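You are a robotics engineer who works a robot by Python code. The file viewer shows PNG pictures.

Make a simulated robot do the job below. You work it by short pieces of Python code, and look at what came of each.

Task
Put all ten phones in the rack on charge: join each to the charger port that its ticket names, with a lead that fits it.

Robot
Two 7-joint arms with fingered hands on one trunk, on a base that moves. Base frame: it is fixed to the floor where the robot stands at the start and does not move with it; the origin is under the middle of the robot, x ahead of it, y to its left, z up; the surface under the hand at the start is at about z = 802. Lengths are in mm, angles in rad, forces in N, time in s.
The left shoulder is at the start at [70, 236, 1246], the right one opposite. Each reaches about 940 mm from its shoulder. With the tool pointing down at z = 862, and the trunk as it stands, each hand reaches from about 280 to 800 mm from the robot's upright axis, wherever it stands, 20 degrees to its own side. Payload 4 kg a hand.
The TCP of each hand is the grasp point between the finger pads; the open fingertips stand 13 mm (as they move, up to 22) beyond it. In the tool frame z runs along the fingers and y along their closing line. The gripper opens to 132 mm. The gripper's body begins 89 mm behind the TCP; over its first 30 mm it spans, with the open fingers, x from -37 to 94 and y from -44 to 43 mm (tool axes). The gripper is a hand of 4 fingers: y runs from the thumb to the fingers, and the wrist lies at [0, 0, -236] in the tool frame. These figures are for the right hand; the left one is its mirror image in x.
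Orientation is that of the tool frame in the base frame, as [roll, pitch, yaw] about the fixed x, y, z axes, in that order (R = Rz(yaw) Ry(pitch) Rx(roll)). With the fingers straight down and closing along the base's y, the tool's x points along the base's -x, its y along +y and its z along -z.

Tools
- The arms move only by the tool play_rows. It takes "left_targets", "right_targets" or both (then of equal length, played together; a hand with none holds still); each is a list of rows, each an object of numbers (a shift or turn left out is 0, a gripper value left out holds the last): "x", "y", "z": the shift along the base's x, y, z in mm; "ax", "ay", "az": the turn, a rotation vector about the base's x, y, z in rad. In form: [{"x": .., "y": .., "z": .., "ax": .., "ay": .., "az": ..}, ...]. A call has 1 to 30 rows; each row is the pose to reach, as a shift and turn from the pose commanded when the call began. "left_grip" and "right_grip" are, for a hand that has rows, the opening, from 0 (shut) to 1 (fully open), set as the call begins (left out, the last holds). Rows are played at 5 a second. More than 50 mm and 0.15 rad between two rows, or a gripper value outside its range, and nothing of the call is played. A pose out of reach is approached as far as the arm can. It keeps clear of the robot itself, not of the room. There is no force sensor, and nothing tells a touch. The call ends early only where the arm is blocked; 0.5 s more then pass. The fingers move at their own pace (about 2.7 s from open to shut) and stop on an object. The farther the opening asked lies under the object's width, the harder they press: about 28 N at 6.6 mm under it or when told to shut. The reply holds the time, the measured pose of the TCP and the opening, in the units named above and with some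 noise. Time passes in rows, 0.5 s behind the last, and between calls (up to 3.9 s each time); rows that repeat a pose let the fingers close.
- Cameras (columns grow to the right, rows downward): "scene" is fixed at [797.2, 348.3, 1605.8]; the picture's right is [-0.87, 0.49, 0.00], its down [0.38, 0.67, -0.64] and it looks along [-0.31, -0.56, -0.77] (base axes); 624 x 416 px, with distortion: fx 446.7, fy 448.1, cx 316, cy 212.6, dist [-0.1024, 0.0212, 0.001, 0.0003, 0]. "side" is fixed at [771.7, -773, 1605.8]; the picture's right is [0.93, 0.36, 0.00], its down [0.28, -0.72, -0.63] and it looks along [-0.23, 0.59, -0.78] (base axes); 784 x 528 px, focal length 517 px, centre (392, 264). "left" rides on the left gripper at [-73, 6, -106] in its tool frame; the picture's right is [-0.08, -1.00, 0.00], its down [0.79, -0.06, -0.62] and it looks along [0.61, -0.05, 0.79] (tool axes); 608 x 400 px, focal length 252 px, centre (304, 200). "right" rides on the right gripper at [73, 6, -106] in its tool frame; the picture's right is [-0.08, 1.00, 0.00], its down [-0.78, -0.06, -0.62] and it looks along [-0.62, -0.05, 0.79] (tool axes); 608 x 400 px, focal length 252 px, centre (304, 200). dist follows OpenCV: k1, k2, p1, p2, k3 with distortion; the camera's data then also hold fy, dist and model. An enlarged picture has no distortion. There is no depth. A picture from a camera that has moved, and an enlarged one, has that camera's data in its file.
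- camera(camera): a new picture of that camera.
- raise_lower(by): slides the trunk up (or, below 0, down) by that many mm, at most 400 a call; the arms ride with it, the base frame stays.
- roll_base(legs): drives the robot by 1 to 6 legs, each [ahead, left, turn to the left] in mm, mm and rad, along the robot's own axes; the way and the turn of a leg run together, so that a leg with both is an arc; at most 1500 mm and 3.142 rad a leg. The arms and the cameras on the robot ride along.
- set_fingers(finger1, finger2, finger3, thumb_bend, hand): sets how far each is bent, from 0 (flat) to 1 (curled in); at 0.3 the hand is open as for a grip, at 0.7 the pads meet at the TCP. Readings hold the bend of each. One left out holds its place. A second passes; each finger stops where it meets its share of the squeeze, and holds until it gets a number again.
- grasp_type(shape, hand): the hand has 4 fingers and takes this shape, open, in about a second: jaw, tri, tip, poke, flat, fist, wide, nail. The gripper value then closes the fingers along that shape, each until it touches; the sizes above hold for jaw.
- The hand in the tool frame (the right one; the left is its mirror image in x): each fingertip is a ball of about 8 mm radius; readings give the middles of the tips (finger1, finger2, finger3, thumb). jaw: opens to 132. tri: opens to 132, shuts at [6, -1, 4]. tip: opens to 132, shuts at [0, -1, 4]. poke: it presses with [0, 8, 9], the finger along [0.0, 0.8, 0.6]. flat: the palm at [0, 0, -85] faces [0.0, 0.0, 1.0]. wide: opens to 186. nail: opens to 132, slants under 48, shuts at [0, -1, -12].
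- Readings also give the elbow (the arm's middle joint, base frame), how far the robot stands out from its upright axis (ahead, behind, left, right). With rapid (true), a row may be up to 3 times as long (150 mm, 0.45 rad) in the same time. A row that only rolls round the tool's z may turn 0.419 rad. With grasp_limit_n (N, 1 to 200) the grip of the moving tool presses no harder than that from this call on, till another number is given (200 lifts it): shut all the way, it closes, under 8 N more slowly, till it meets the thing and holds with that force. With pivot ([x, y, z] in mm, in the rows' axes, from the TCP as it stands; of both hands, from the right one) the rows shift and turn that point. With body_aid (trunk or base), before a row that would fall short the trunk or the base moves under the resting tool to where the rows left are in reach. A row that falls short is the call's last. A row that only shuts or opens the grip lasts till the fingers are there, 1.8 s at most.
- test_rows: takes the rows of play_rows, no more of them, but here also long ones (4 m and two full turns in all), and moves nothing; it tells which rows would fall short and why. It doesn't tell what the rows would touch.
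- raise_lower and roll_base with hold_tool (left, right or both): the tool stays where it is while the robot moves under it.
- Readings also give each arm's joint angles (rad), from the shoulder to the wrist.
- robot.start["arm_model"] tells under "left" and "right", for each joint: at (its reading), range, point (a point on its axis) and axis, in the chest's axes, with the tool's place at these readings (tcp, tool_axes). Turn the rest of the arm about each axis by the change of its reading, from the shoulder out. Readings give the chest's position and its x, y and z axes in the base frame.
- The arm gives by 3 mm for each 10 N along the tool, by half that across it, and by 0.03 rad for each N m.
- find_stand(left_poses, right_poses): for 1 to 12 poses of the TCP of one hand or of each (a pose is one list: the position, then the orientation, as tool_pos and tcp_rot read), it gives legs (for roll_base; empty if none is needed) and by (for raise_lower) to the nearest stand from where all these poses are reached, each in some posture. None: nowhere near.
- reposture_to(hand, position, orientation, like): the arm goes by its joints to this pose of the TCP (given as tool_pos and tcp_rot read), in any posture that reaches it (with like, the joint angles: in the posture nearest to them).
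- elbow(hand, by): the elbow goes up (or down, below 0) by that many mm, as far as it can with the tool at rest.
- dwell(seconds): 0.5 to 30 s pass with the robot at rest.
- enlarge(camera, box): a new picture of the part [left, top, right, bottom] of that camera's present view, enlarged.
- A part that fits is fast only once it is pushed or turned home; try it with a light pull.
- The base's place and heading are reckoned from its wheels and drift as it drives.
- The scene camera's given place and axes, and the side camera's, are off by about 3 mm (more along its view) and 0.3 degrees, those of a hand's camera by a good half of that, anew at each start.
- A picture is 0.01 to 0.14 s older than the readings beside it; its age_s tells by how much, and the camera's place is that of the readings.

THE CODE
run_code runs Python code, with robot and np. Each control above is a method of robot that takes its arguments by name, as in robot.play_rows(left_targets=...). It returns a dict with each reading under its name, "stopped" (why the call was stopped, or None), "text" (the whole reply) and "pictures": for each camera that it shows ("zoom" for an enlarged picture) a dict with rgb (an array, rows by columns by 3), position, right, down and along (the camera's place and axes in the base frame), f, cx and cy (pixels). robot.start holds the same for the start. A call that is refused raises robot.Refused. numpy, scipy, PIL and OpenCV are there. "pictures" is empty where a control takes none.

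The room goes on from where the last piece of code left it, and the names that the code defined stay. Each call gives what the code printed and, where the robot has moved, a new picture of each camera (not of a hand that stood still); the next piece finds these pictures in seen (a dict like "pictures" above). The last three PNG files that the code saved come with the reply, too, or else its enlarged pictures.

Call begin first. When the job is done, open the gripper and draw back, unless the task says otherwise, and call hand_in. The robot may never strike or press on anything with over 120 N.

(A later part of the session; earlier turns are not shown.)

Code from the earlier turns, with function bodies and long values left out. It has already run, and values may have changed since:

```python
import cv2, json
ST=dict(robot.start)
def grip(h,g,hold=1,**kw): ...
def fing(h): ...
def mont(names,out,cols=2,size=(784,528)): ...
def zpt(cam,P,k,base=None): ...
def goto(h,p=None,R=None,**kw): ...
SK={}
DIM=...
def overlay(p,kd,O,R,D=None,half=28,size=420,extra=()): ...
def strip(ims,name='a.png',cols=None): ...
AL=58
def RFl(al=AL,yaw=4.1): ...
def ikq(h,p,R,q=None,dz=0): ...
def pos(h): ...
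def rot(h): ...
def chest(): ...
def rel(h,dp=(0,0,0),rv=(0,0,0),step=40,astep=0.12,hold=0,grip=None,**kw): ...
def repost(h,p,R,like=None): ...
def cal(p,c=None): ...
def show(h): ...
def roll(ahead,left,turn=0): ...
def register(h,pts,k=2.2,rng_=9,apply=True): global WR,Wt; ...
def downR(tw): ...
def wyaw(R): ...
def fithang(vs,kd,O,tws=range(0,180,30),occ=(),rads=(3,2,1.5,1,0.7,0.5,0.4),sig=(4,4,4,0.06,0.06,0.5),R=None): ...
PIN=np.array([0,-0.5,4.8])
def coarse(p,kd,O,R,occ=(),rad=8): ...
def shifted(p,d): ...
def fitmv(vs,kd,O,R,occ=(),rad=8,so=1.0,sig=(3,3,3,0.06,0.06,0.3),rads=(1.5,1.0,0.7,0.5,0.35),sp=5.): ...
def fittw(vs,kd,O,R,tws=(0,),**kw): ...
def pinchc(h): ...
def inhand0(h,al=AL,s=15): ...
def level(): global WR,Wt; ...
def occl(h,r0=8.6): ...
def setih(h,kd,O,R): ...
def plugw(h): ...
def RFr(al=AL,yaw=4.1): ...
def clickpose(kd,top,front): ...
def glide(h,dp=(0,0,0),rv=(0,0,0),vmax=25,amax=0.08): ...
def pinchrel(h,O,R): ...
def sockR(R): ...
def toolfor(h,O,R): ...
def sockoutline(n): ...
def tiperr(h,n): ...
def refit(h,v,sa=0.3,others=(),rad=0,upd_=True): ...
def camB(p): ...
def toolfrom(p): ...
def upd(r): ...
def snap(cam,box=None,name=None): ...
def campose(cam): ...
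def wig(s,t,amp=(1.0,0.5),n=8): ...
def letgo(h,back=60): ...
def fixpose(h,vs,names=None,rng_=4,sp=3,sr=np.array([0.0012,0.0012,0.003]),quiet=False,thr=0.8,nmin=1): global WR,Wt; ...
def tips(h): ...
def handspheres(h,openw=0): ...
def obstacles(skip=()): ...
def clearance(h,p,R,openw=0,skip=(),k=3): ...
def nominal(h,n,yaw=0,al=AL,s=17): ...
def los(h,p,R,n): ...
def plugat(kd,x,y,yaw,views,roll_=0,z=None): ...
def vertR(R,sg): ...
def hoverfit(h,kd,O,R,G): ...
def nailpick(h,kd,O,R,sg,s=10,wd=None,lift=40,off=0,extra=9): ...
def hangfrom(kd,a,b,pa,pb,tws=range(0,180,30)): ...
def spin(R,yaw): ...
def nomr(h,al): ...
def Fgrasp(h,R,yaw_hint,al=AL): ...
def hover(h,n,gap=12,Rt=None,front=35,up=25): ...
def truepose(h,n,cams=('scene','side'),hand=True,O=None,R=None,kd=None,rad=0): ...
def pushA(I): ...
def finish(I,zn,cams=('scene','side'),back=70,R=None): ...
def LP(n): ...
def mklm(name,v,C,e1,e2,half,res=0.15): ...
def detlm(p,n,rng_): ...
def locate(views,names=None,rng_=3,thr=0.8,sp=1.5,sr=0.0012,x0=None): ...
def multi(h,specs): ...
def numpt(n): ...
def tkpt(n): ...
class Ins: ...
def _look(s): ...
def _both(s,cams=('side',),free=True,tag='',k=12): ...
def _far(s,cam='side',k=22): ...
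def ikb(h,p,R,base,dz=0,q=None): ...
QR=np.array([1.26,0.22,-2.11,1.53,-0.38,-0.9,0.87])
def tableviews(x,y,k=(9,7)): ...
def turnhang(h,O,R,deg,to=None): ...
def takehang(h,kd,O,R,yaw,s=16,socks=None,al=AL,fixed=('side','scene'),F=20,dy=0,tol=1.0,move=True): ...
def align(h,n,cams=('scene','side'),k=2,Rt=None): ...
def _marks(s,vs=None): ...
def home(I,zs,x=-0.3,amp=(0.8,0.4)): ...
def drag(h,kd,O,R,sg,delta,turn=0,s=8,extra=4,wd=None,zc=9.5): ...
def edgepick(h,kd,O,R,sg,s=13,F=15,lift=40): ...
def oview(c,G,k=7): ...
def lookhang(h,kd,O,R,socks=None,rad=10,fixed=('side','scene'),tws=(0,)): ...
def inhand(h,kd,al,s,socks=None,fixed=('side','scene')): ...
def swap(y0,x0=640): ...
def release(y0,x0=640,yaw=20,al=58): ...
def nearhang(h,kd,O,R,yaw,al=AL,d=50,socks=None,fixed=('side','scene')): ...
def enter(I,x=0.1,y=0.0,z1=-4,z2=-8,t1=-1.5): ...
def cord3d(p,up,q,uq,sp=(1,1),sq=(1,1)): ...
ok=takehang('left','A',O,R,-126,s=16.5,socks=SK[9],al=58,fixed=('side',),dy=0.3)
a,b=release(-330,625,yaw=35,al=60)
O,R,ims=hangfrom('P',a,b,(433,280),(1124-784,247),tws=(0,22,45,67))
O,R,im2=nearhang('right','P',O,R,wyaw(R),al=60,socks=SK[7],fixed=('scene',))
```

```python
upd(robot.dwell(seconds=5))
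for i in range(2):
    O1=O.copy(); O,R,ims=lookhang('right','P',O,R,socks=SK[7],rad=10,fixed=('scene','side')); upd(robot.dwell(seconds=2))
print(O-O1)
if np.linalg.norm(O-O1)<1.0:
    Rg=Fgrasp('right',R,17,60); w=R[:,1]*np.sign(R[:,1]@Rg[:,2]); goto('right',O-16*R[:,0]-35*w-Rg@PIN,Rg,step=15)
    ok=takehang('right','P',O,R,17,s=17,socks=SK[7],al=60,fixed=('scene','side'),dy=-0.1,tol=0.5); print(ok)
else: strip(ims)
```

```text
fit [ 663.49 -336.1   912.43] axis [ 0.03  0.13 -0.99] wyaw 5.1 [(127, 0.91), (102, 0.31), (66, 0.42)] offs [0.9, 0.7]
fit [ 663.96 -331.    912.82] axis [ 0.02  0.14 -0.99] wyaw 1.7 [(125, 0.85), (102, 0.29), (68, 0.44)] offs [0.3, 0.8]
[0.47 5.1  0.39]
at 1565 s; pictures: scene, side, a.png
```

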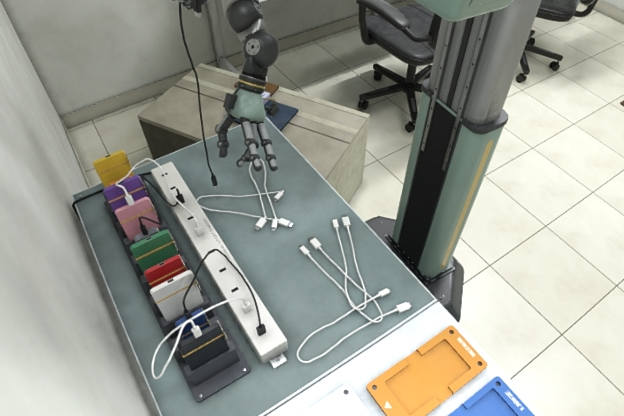

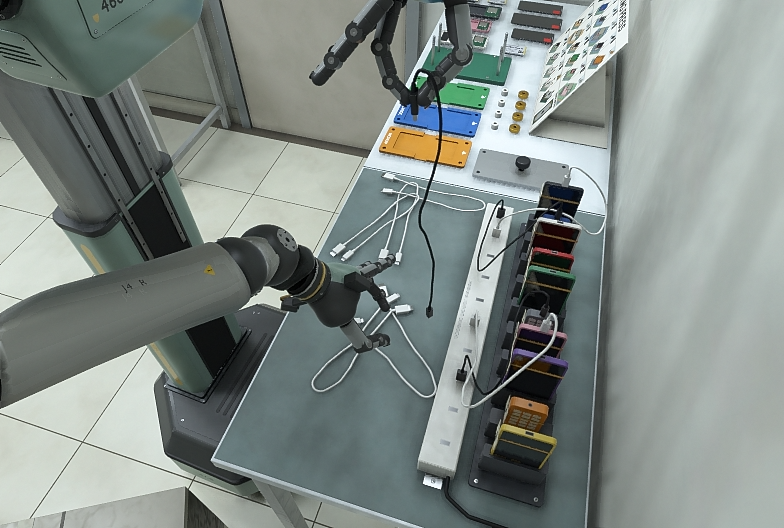

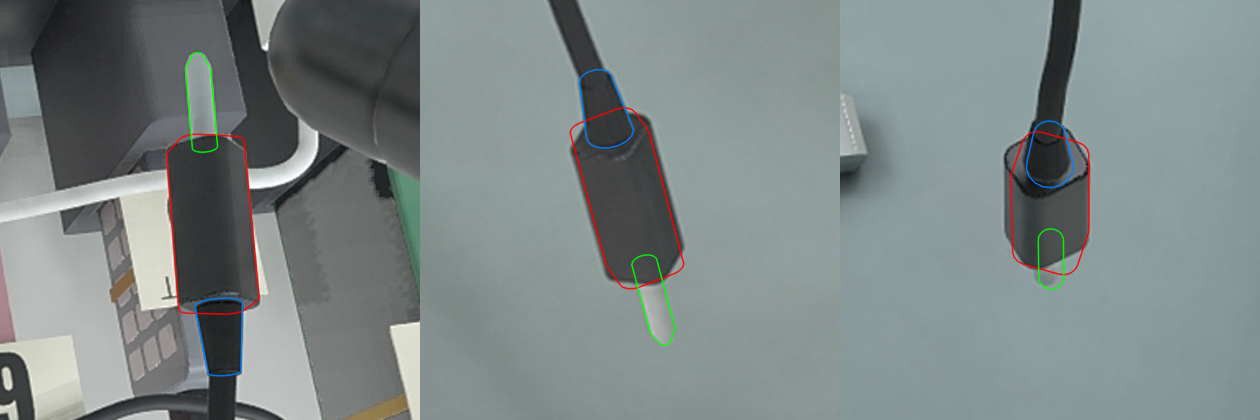

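```python
upd(robot.dwell(seconds=12))
for i in range(2):
    O1=O.copy(); O,R,ims=lookhang(None,'P',O,R,rad=10,fixed=('scene','side'),tws=(0,22,45,67) if i==0 else (0,)); upd(robot.dwell(seconds=3))
R=spin(R,35); print(O-O1,wyaw(R)); strip(ims)
```

```text
fit [ 663.76 -323.37  913.35] axis [-0.    0.12 -0.99] wyaw -36.0 [(103, 0.84), (63, 0.73)] offs [0.1]
fit [ 663.91 -323.23  913.37] axis [-0.    0.12 -0.99] wyaw -36.1 [(103, 0.85), (63, 0.7)] offs [0.2]
[0.15 0.14 0.02] 53.49531510942853
at 1583 s; pictures: scene, side, a.png
```

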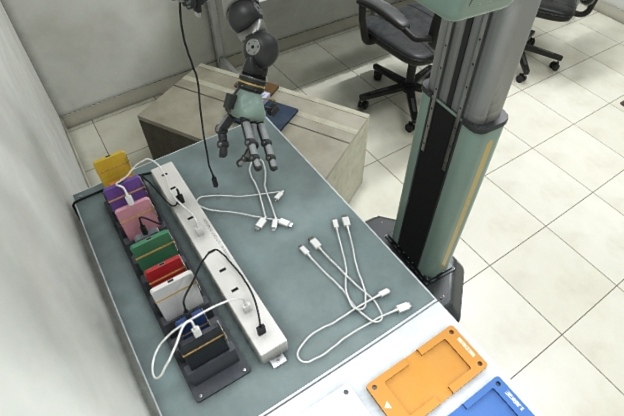

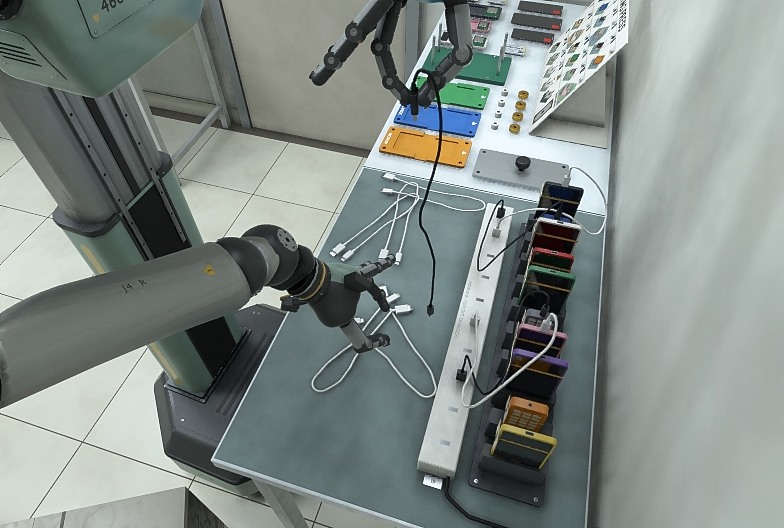

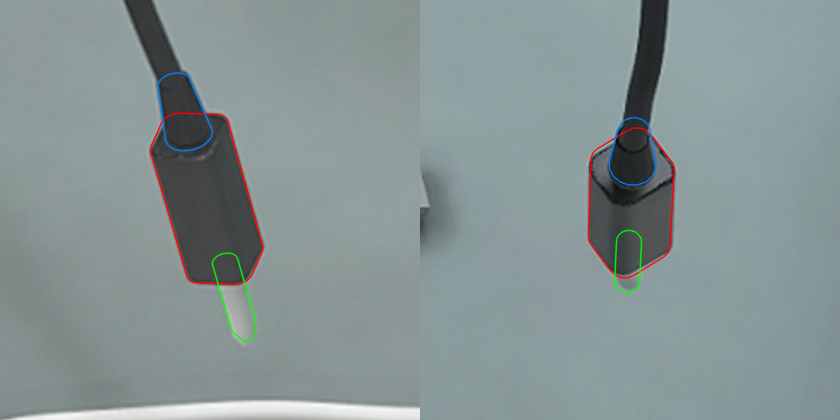

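```python
O,R,im2=nearhang('right','P',O,R,53,al=60,socks=SK[7],fixed=('scene',))
ok=takehang('right','P',O,R,53,s=17,socks=SK[7],al=60,fixed=('scene',),dy=-0.1,tol=0.5); print(ok)
```

```text
right pos [ 634.4 -366.9  929. ] z [ 0.22  0.55 -0.81] x [-0.52 -0.64 -0.57] w 40.1 q [ 1.33  0.8  -2.05  1.8  -0.35 -0.11 -0.12] elb [ 453. -745. 1345.] t 1586.2
fit [ 663.55 -322.68  913.49] axis [ 0.01  0.15 -0.99] wyaw 52.3 [(117, 0.85), (102, 0.82)] offs [0.5]
fit [ 663.78 -322.69  913.5 ] axis [ 0.    0.15 -0.99] wyaw 51.4 [(112, 0.93), (104, 0.84)] offs [0.2]
 pinch error [ 0.25  1.15 -0.49]
fit [ 663.71 -322.7   913.57] axis [ 0.01  0.15 -0.99] wyaw 52.5 [(112, 0.89), (101, 0.82)] offs [0.3]
 pinch error [0.02 0.64 0.83]
fit [ 663.53 -323.09  913.1 ] axis [ 0.01  0.15 -0.99] wyaw 51.3 [(112, 0.9), (103, 0.83)] offs [0.4]
 pinch error [-0.35  0.3  -0.01]
right tip w 0.0 bend [0.17, 0.71, 0.17, 0.7] tips [[22.5, 88.0, -0.9], [-0.2, 4.7, 5.1], [-22.5, 88.1, -1.7], [-0.6, -8.7, 4.1]] t 1595.3
fit [ 664.13 -327.45  913.46] axis [ 0.03  0.22 -0.97] wyaw 50.8 [(70, 0.29), (56, 0.18)] offs [4.1]
 pinch at [-15.96  -4.33   3.47] in tool [11.02 -4.59 16.94] [ 0.44 -0.06  0.9 ] [-0.03  1.    0.08]
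right fingers w 99.0 bend [0.01, 0.72, 0.0, 0.7] tips [[23.5, 103.3, -12.9], [0.2, 3.6, 5.9], [-23.2, 102.8, -12.7], [0.9, -7.5, 3.5]] t 1600.4
fit [ 666.25 -326.28  910.95] axis [ 0.02  0.16 -0.99] wyaw 52.4 [(64, 0.3), (52, 0.08)] offs [2.0]
 pinch at [-18.9   -1.76   3.88] in tool [10.73 -5.98 19.98] [ 0.49 -0.09  0.87] [0.   0.99 0.1 ]
True
at 1601 s; pictures: scene, right, side, a.png
```

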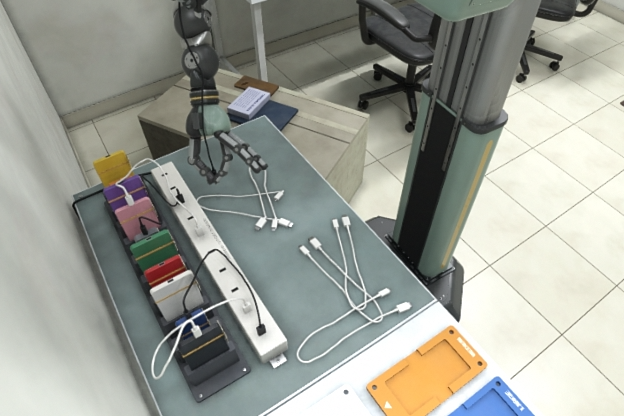

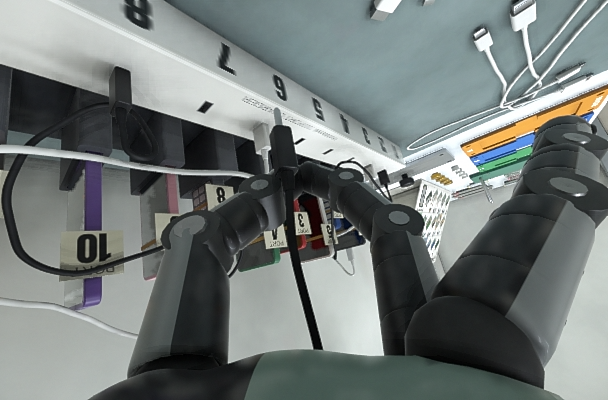

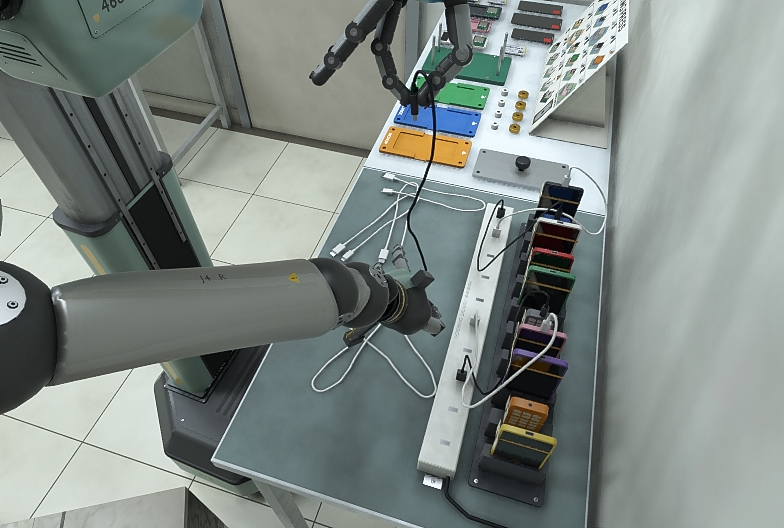

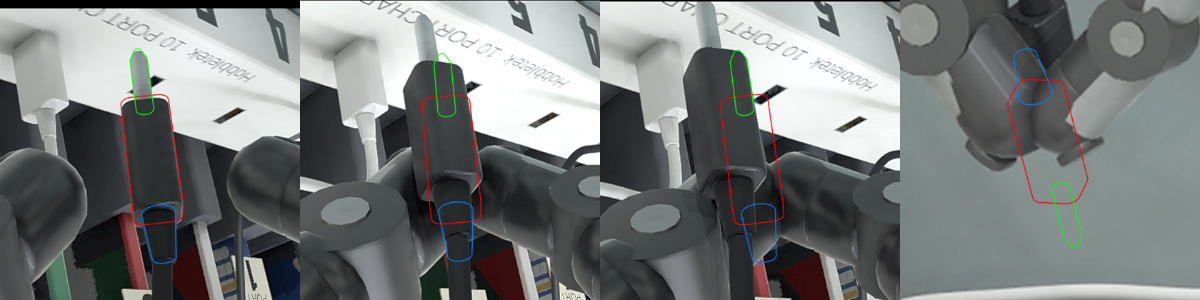

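```python
src='''
def takehang(h,kd,O,R,yaw,s=16,socks=None,al=AL,fixed=('side','scene'),F=20,dy=0,tol=0.6,move=True):
    Rg=Fgrasp(h,R,yaw,al); G=O-s*R[:,0]; hz=Rg[:,2]*[1,1,0]; sg=np.sign(hz@R[:,1]); T=DIM[kd]['T']
    if move:
        r=goto(h,G+dy*sg*R[:,1]-Rg@PIN,Rg,step=12,astep=0.05,hold=2,grip=0.2)
        if not r['ok']: return None
    upd(robot.dwell(seconds=1)); stage=0
    for i in range(12):
        O,R,ims=lookhang(h,kd,O,R,socks=socks,rad=5 if stage==0 else 2,fixed=fixed)
        e=pinchrel(h,O,R)+[s,-dy*sg,0]; print(' pinch error',stage,e*[1,sg,1])
        if stage==0 and abs(e[0])<2 and abs(e[1])<1.5 and abs(e[2])<1.3:
            stage=1; grip(h,(T+3.5)/132,hold=6,grasp_limit_n=4); fing(h); continue
        if stage==1 and abs(e[0])<1.8 and abs(e[1])<tol and abs(e[2])<1.3: break
        if np.abs(e).max()>9 or i==11: print('too far off'); strip(ims); return None
        rel(h,-R@e*0.8,hold=3)
    p0=pos(h); grip(h,0.0,hold=6,grasp_limit_n=4); fing(h); ims=ims[:2]+inhand(h,kd,al,s-e[0],socks=socks,fixed=fixed)[:1]; print(' hand moved',(R.T@(pos(h)-p0)*[1,sg,1]).round(1))
    if ST[h+'_width']<0.3 and kd!='C': print('LOST'); strip([cv2.resize(x,(300,300)) for x in ims]); return None
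    grip(h,0.0,hold=3,grasp_limit_n=10); grip(h,0.0,hold=3,grasp_limit_n=F); upd(robot.set_fingers(finger1=0.0,finger3=0.0,hand=h)); fing(h)
    i2=inhand(h,kd,al,s-e[0],socks=socks,fixed=fixed); level()
    strip([cv2.resize(x,(300,300)) for x in ims+i2]); return True
'''
open('fit9.py','a').write(src); exec(src)
grip('right',0.2,hold=8,grasp_limit_n=200); upd(robot.dwell(seconds=6))
O,R,ims=lookhang('right','P',O,R,socks=SK[7],rad=8,fixed=('scene',),tws=(0,-22,22)); R=spin(R,50)
ok=takehang('right','P',O,R,wyaw(R),s=17,socks=SK[7],al=60,fixed=('scene',),dy=-0.5,tol=0.5); print(ok)
```

```text
fit [ 663.06 -327.94  912.81] axis [ 0.01  0.15 -0.99] wyaw 51.4 [(112, 0.91), (101, 0.84)] offs [0.1]
fit [ 663.26 -325.65  913.29] axis [ 0.01  0.14 -0.99] wyaw 51.6 [(112, 0.96), (101, 0.81)] offs [0.3]
 pinch error 0 [ 0.24 -2.19  1.35]
fit [ 663.28 -324.9   913.37] axis [ 0.01  0.15 -0.99] wyaw 51.6 [(112, 0.96), (102, 0.82)] offs [0.2]
 pinch error 0 [ 0.19 -1.04 -0.06]
right tip w 12.6 bend [0.02, 0.66, 0.0, 0.66] tips [[22.6, 101.8, -10.3], [-0.8, 13.8, 4.7], [-22.0, 103.3, -13.5], [-0.3, -16.2, 3.6]] t 1613.6
fit [ 662.38 -328.82  915.99] axis [ 0.01  0.17 -0.99] wyaw 43.3 [(105, 0.53), (87, 0.75)] offs [1.9]
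 pinch error 1 [ 3.45  2.16 -1.74]
fit [ 661.93 -329.16  914.3 ] axis [-0.    0.13 -0.99] wyaw 48.7 [(111, 0.78), (87, 0.78)] offs [0.6]
 pinch error 1 [-0.74  0.54  0.31]
fit [ 661.7  -328.25  913.03] axis [ 0.    0.14 -0.99] wyaw 49.5 [(112, 0.93), (87, 0.79)] offs [0.1]
 pinch error 1 [-2.24  0.33  0.87]
fit [ 662.23 -326.75  913.07] axis [ 0.    0.14 -0.99] wyaw 49.6 [(111, 0.93), (99, 0.81)] offs [0.2]
 pinch error 1 [-0.17 -1.62 -0.39]
fit [ 662.46 -325.9   913.18] axis [ 0.01  0.15 -0.99] wyaw 50.5 [(113, 0.94), (87, 0.77)] offs [0.3]
 pinch error 1 [-0.55 -0.77  0.8 ]
fit [ 662.59 -325.33  913.22] axis [ 0.    0.15 -0.99] wyaw 51.0 [(112, 0.96), (89, 0.72)] offs [0.3]
 pinch error 1 [ 0.71 -0.32  0.05]
right tip w 2.7 bend [0.18, 0.69, 0.14, 0.69] tips [[22.7, 87.7, -1.5], [0.5, 9.4, 5.2], [-22.9, 89.0, -1.7], [0.9, -10.7, 4.7]] t 1620.8
fit [ 659.53 -326.78  911.6 ] axis [ 0.02  0.15 -0.99] wyaw 46.2 [(78, 0.9), (62, 0.74)] offs [0.4]
 pinch at [-17.67  -2.64  -1.3 ] in tool [10.82 -0.36 19.08] [ 0.49 -0.08  0.87] [-0.07  0.99  0.13]
 hand moved [-0.  -0.1  0. ]
right fingers w 99.3 bend [0.03, 0.7, 0.0, 0.69] tips [[23.7, 101.0, -12.2], [-0.7, 8.5, 5.9], [-22.7, 103.5, -12.3], [1.0, -9.6, 1.9]] t 1623.7
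fit [ 659.9  -326.78  912.47] axis [ 0.03  0.15 -0.99] wyaw 46.4 [(76, 0.86), (62, 0.71)] offs [0.2]
 pinch at [-16.76  -2.37  -1.47] in tool [10.08 -0.49 18.48] [ 0.48 -0.1   0.87] [-0.06  0.99  0.15]
True
at 1624 s; pictures: scene, side, a.png
```

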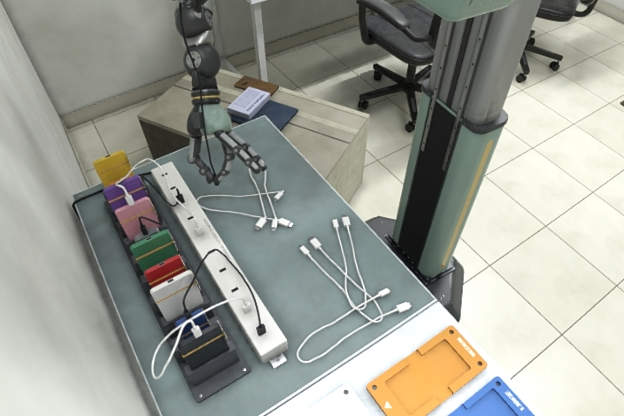

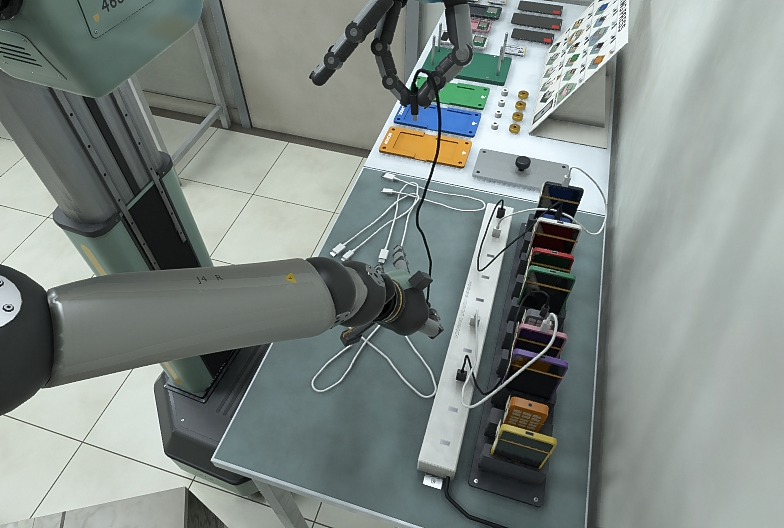

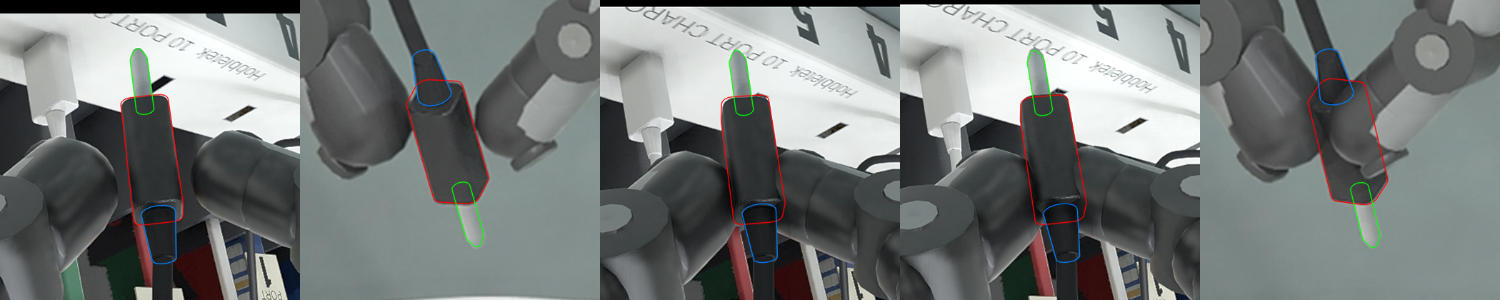

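```python
goto('right',[670,-500,1040],RFr(60,35),step=25)
goto('left',[625,-320,1220],step=25)
goto('right',[690,-590,1090],step=25)
goto('left',[650,-310,1060],RFl(58,4.1),step=20,astep=0.1)
v=cal(zpt('right',plugw('right')[0]+[0,0,8],3.6)); o=refit('right',v,sa=0.3,rad=2,upd_=False); print(o[2:]); fing('right'); strip([overlay(v,'P',*plugw('right'))])
```

```text
([(76, 0.93)], array([ 0.15,  0.21, -0.14]), array([-0.2 ,  0.21,  0.87]))
right fingers w 99.2 bend [0.03, 0.7, 0.0, 0.69] tips [[23.7, 101.0, -12.2], [-0.7, 8.5, 5.9], [-23.6, 102.6, -12.0], [1.0, -9.6, 1.9]] t 1632.9
at 1633 s; pictures: scene, right, left, side, a.png
```

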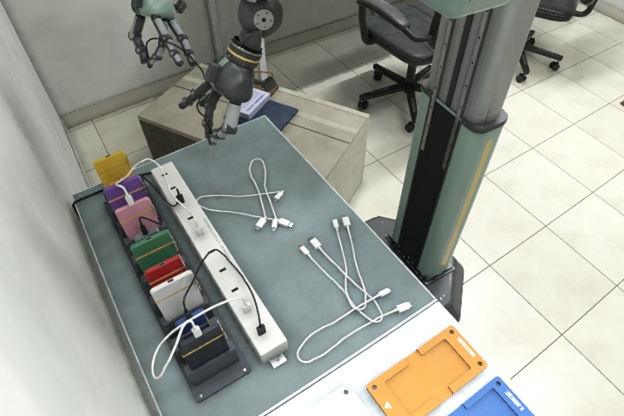

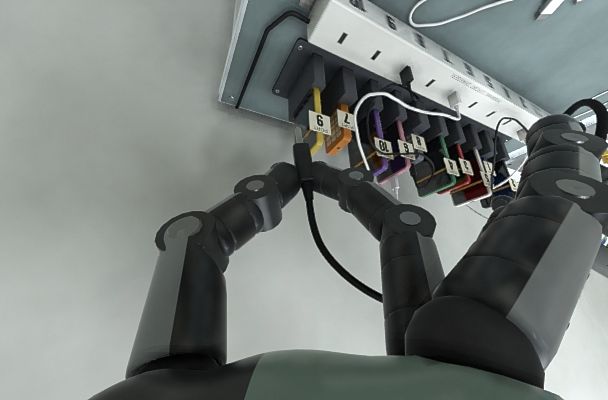

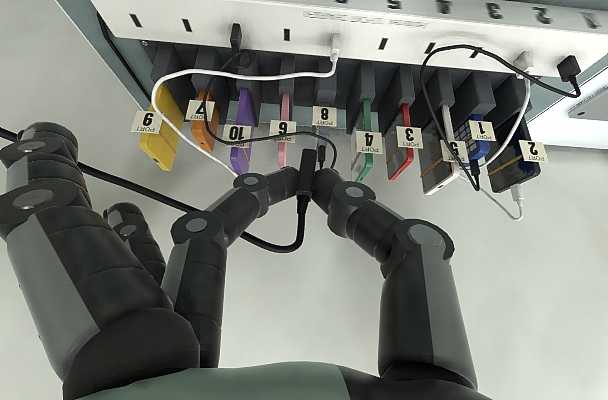

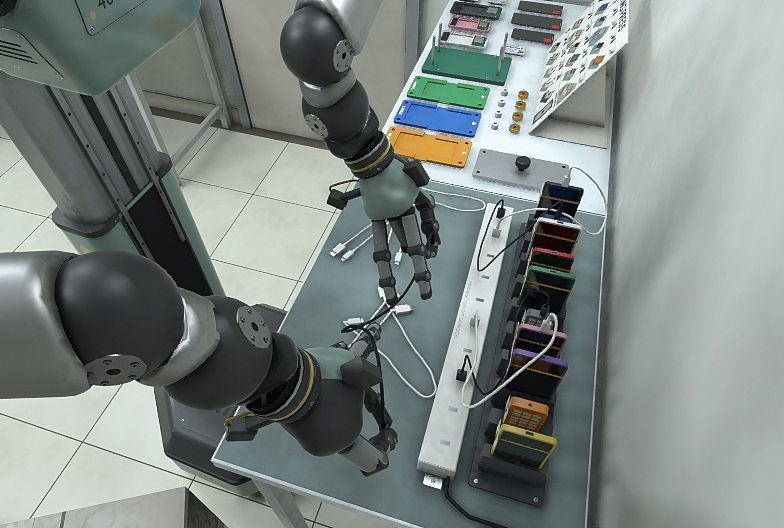

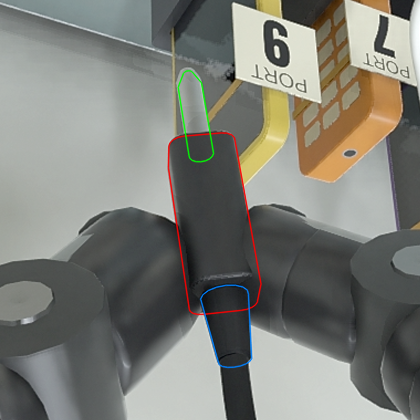

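```python
upd(robot.set_fingers(finger3=0.42,finger1=0.4,hand='right')); upd(robot.dwell(seconds=1)); upd(robot.set_fingers(finger3=0.0,finger1=0.0,hand='right'))
a=zpt('side',pos('right')+[-40,60,20],3); b=zpt('scene',pos('right')+[-40,60,20],3); mont([a,b],'b.png')
goto('right',[700,-565,1060],step=20)
goto('left',[670,-325,960],step=20)
```

```text
at 1639 s; pictures: scene, right, left, side, b.png
```

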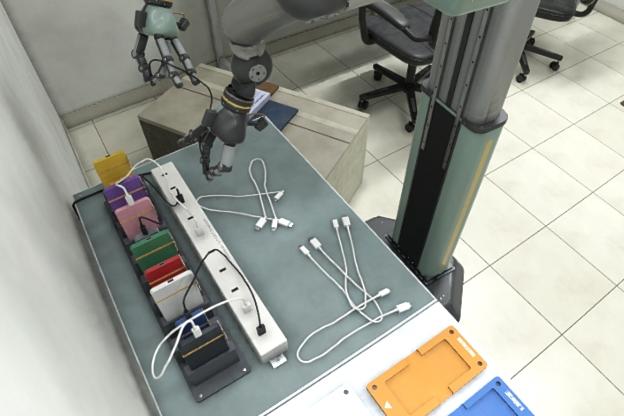

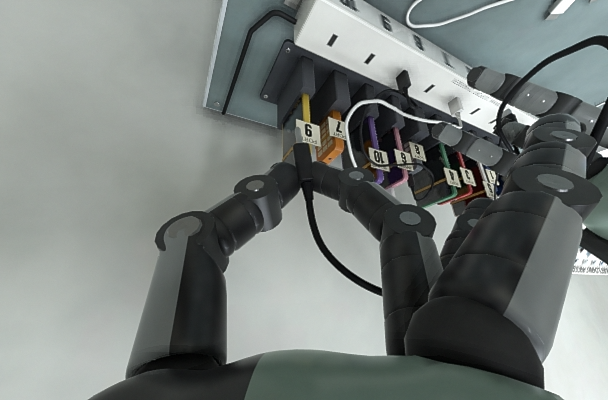

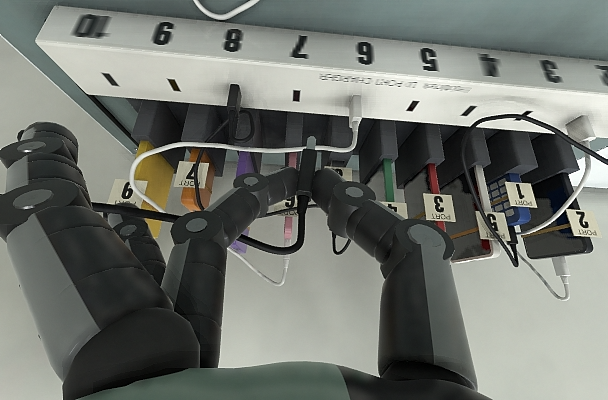

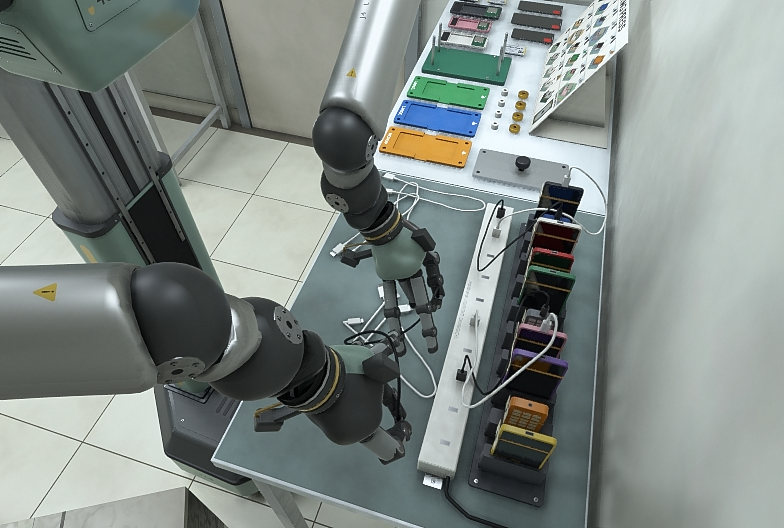

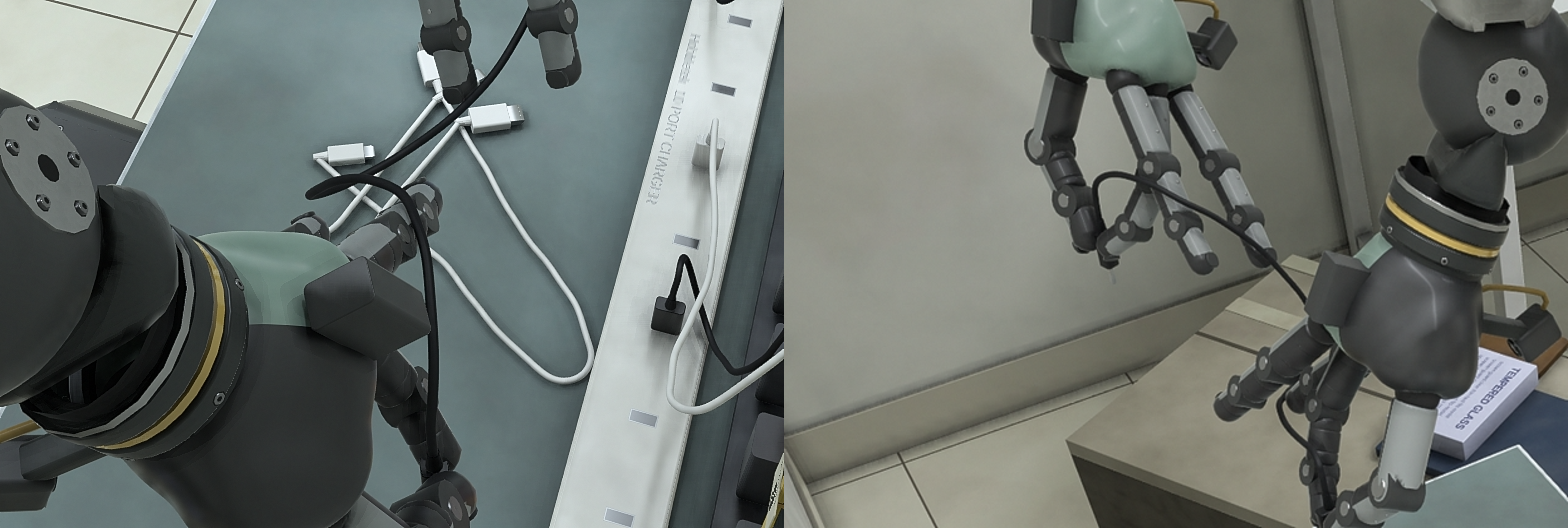

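```python
ok=hover('left',7,up=15)
if ok: I=align('left',7); I.close(); strip(I.first+I.ims[-2:])
```

```text
clear [(4.4, 'thumb', 'charger'), (6.6, 'f2', 'charger'), (10.2, 'thumb', '6_sr')]
left pos [ 734.2 -326.8  884.6] z [ 0.54 -0.06 -0.84] x [0.84 0.07 0.54] w 101.8 q [ 1.34 -0.04 -2.2   1.26 -0.7  -0.59  1.33] elb [ 533.  -82. 1337.] t 1643.5
fixpose [ 0.63  0.89 -0.27] [0.6 0.  0.7] 0.13 [7, 7, 5, 9] 
marks ['n6', 'n7', 'n8', 5, 9]
tip [ 1.31  2.31 11.26] front [ 1.42  2.23 20.25] tilt [-0.7  0.5 -0.5] [(89, 0.85), (74, 0.43), (45, 0.69)]
start tip [ 1.5   2.24 11.79] cmd [ 1.5   2.24 11.79] tilt [-1.4  0.3 -0.1] slip [-0.4  0.2  0.1] [-0.4 -0.2 -0.7] [(65, 0.92)]
hover tip [-0.49  0.56  3.35] cmd [-0.24  0.28  3.47] tilt [-1.3  0.3  0.4] slip [ 0.4 -0.2  0. ] [-0.5  0.   0.1] [(84, 0.93)]
hover tip [0.15 1.03 2.25] cmd [0.05 0.34 2.88] tilt [-1.2  0.3 -0.2] slip [ 0. -0.  0.] [ 0.6 -0.   0.1] [(78, 0.91)]
at 1645 s; pictures: scene, left, side, a.png
```

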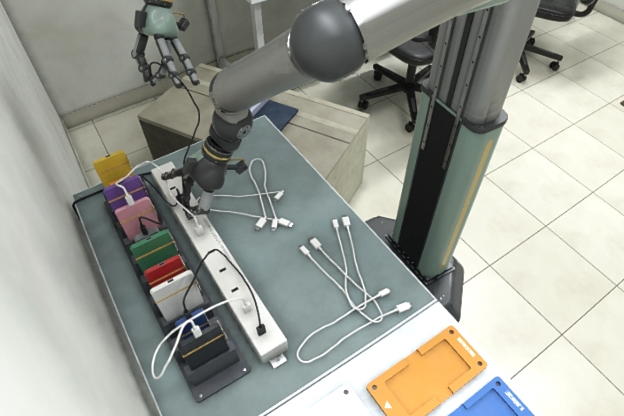

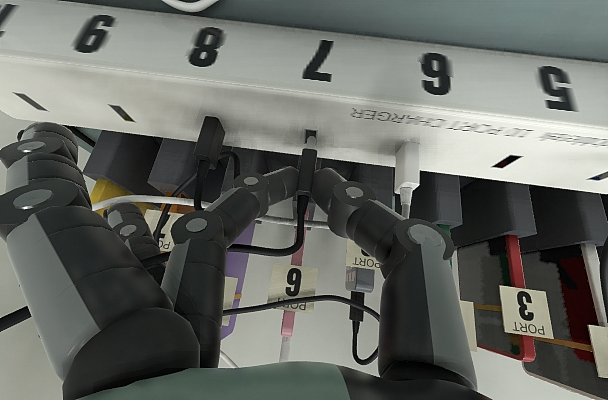

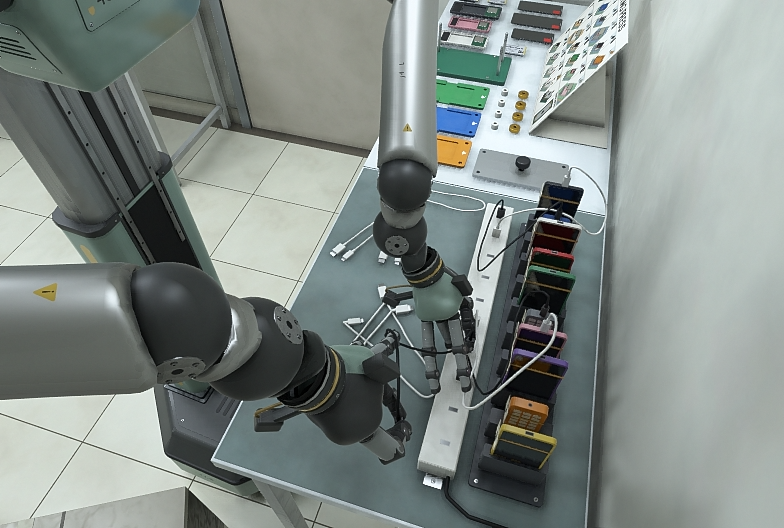

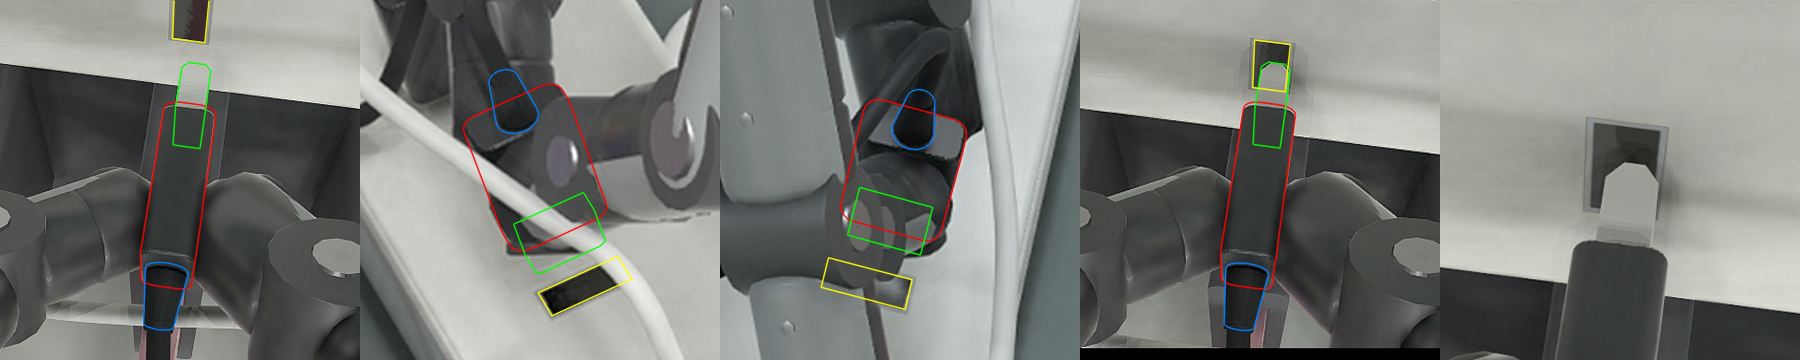

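```python
I.to([0,-0.5,2.0]); I.meas(tag='hover')
e=enter(I,x=0.1,y=-0.2)
```

```text
hover tip [-0.37 -0.44  2.01] cmd [-0.09 -0.49  2.  ] tilt [-0.8  0.5  1.2] slip [ 0.  -0.  -0.1] [-1.3  0.2  0.4] [(77, 0.92)]
enter tip [-0.08  0.01 -2.81] cmd [ 0.1 -0.2 -4. ] tilt [-0.3  0.5  1. ] slip [-0.3  0.2  0. ] [0.2 0.  0.3] [(77, 0.92)]
push tip [ 0.87 -0.15 -4.17] cmd [-0.1 -0.2 -8. ] tilt [-0.1  0.9  0.3] slip [-0.3  0.2  0. ] [0.7 0.3 0.2] [(77, 0.84)]
at 1650 s; pictures: scene, left, side, a.png
```

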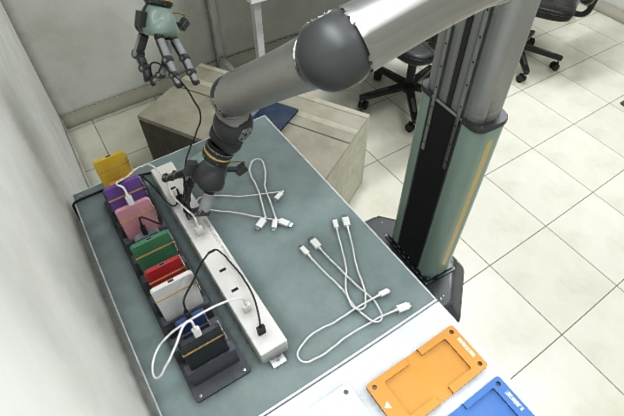

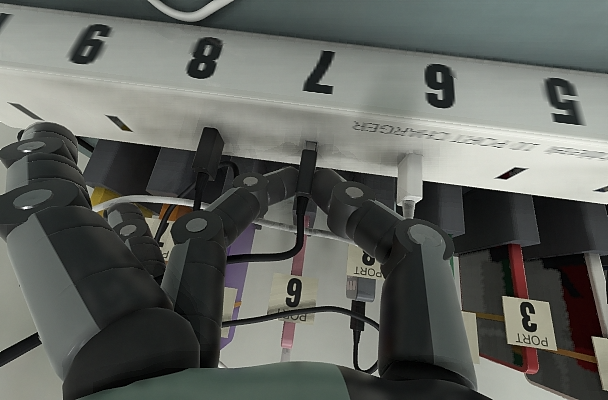

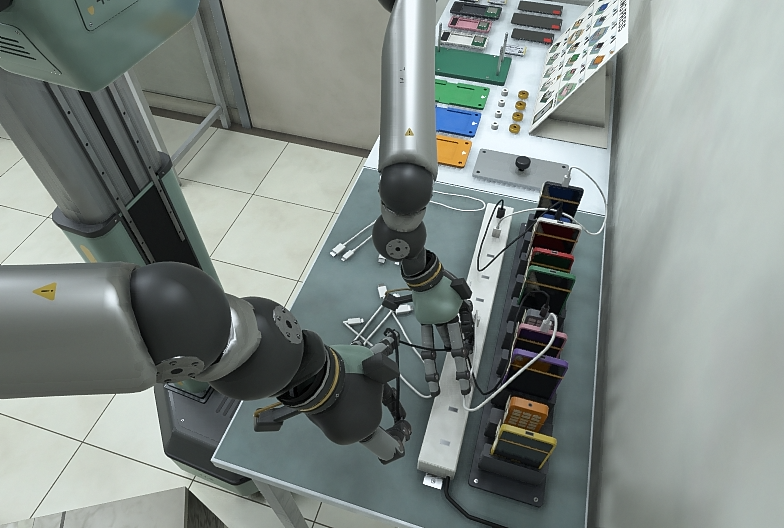

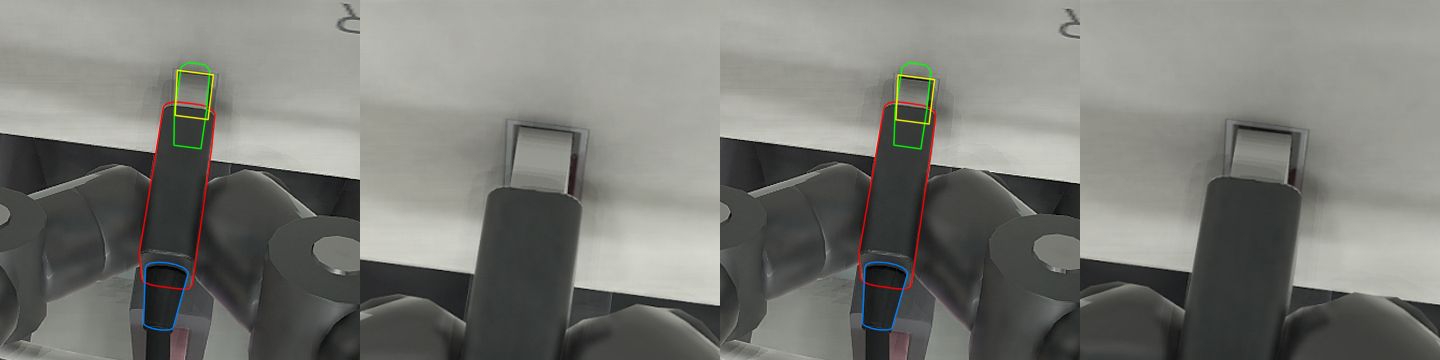

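```python
es=home(I,(-12,-15.5,-18),x=-0.3)
if es[-1]<-8.2: O=finish(I,-10.0)
else: I.pics(4)
```

```text
push tip [ 1.67 -0.25 -8.05] cmd [ -0.3   0.  -12. ] tilt [-0.1  1.1 -0.1] slip [-0.3  0.1  0.1] [ 0.4  0.2 -0.1] [(76, 0.75)]
push tip [ 1.35 -0.19 -9.63] cmd [ -0.3   0.  -15.5] tilt [-0.2  0.4 -0.1] slip [-0.   0.   0.2] [ 0.  -0.5 -0.1] [(76, 0.7)]
push tip [  1.61  -0.17 -10.03] cmd [ -0.3   0.  -18. ] tilt [-0.2  0.9 -0.1] slip [-0.5  0.3  0.1] [ 0.1  0.2 -0.1] [(76, 0.72)]
light pull: hand rose 2.1
left fingers w 116.7 bend [0.0, 0.62, 0.09, 0.61] tips [[-23.6, 104.4, -13.6], [0.1, 20.8, 5.5], [22.8, 94.2, -5.1], [-0.2, -23.7, 2.9]] t 1661.2
tip [ 0.04  0.07 -9.79] front [-0.18  0.08 -0.79] tilt [ 1.4 -0.1  1.1] [(116, 0.72), (113, 0.59), (95, 0.74)]
at 1663 s; pictures: scene, left, side, a.png
```

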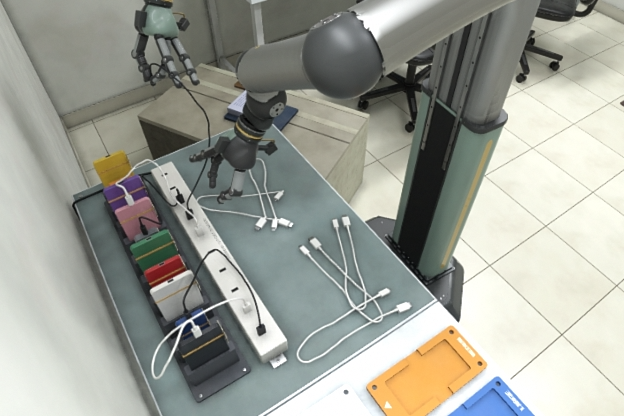

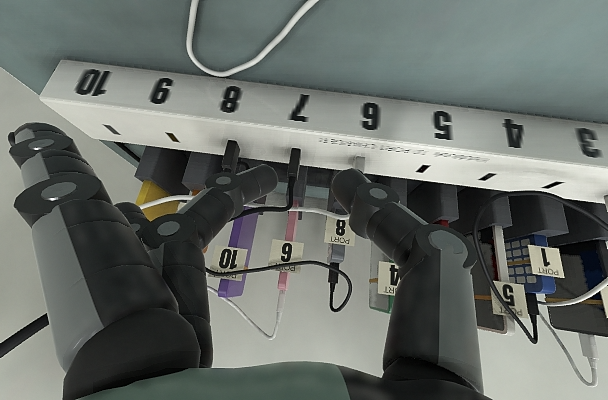

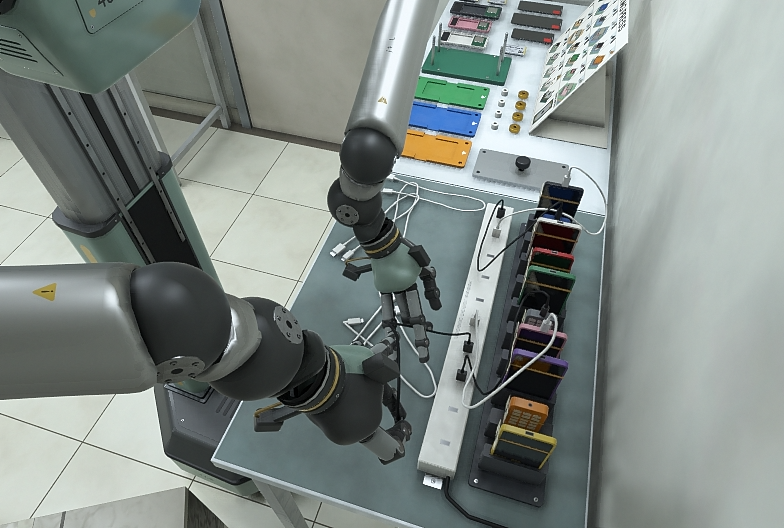

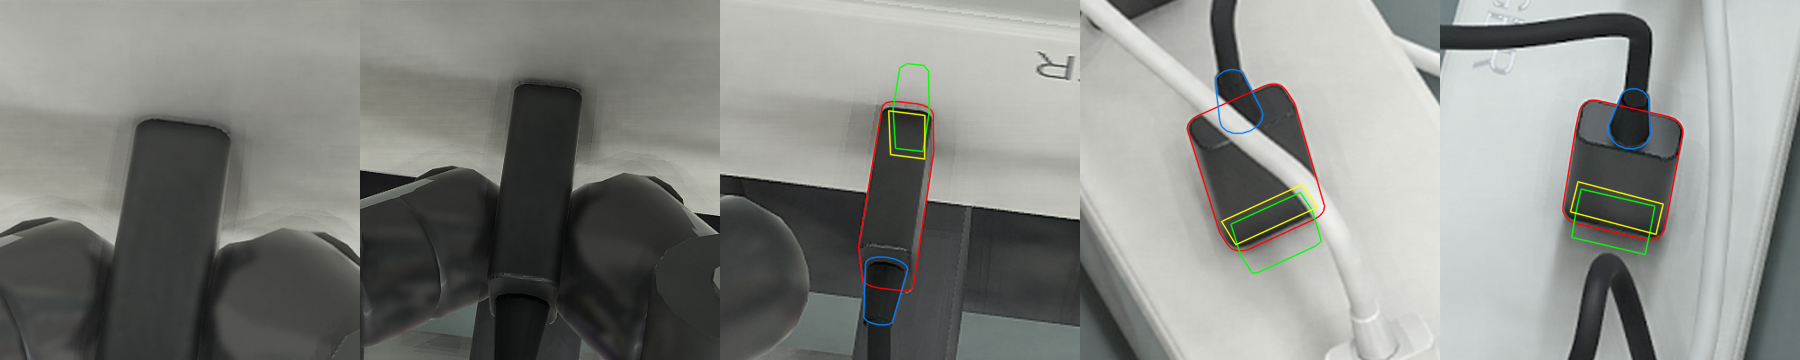

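```python
rel('left',(-15,50,45),step=15); rel('left',(-20,70,50),step=25); goto('left',[600,0,1130],RFl(58,-25),step=35)
O,R=plugw('right'); print(wyaw(R),R[:,1])
for yw in(35,45,55):
    Rt=downR(yw+180); p,Rr=toolfor('right',SK['orange'],Rt); print(yw,Rr[:,2].round(2),clearance('right',p,Rr,k=4),los('right',p,Rr,'orange'),ikq('right',p,Rr)[1:])
Rt=downR(45+180); p,Rr=toolfor('right',SK['orange']+[0,0,13.8+65],Rt)
r=goto('right',p+[-40,-20,30],Rr,step=20); r=goto('right',p,Rr,step=12); show('right')
vs=multi('right',[(SK['orange'],2.0),(SK['green'],2.5)]); fixpose('right',vs,rng_=6)
O,R=plugw('right'); G=O-6*R[:,0]; v=[cal(zpt('right',G,3.6)),cal(zpt('scene',G,9))]
O2,R2,ims=fittw(v,'P',O,R,so=0.1,rad=2,sp=1.5,occ=occl('right'),sig=(1.5,1.5,1.5,0.06,0.06,0.05)); print(O2-O); strip(ims)
```

```text
28.114954091280595 [-0.88 -0.47 -0.02]
35 [ 0.3   0.39 -0.87] [(7.7, 'thumb', 'yellow'), (8.1, 'thumb', 'orange'), (10.2, 'f2', 'orange'), (17.8, 'f3', 'purple_tk')] (12.6, 'yellow_tk') (np.float64(0.0), 0.61, array([ 496., -643., 1304.]))
45 [ 0.23  0.44 -0.87] [(7.5, 'thumb', 'orange'), (9.4, 'thumb', 'yellow'), (10.0, 'f2', 'orange'), (21.2, 'f2', 'purple_tk')] (10.2, 'yellow_tk') (np.float64(0.0), 0.55, array([ 508., -620., 1312.]))
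55 [ 0.15  0.47 -0.87] [(7.1, 'thumb', 'orange'), (9.8, 'f2', 'orange'), (12.0, 'thumb', 'yellow'), (21.9, 'f2', 'orange_tk')] (9.2, 'yellow') (np.float64(0.0), 0.45, array([ 524., -574., 1322.]))
right pos [ 846.  -428.3 1028.9] z [ 0.23  0.44 -0.87] x [-0.58 -0.66 -0.48] w 99.4 q [ 1.52  0.52 -1.94  1.09 -0.71  0.35 -0.15] elb [ 513. -665. 1401.] t 1673.4
fixpose [ 0.29 -0.89  0.23] [ 0.4 -0.4 -0. ] 0.03 ['orange', 'yellow', 'red', 'green'] 
fit [ 845.41 -428.75 1008.11] axis [ 0.  0. -1.] wyaw 46.8 [(75, 0.91), (61, 0.82)] offs [0.0]
[-0.13 -0.58  0.06]
at 1674 s; pictures: scene, right, left, side, a.png
```

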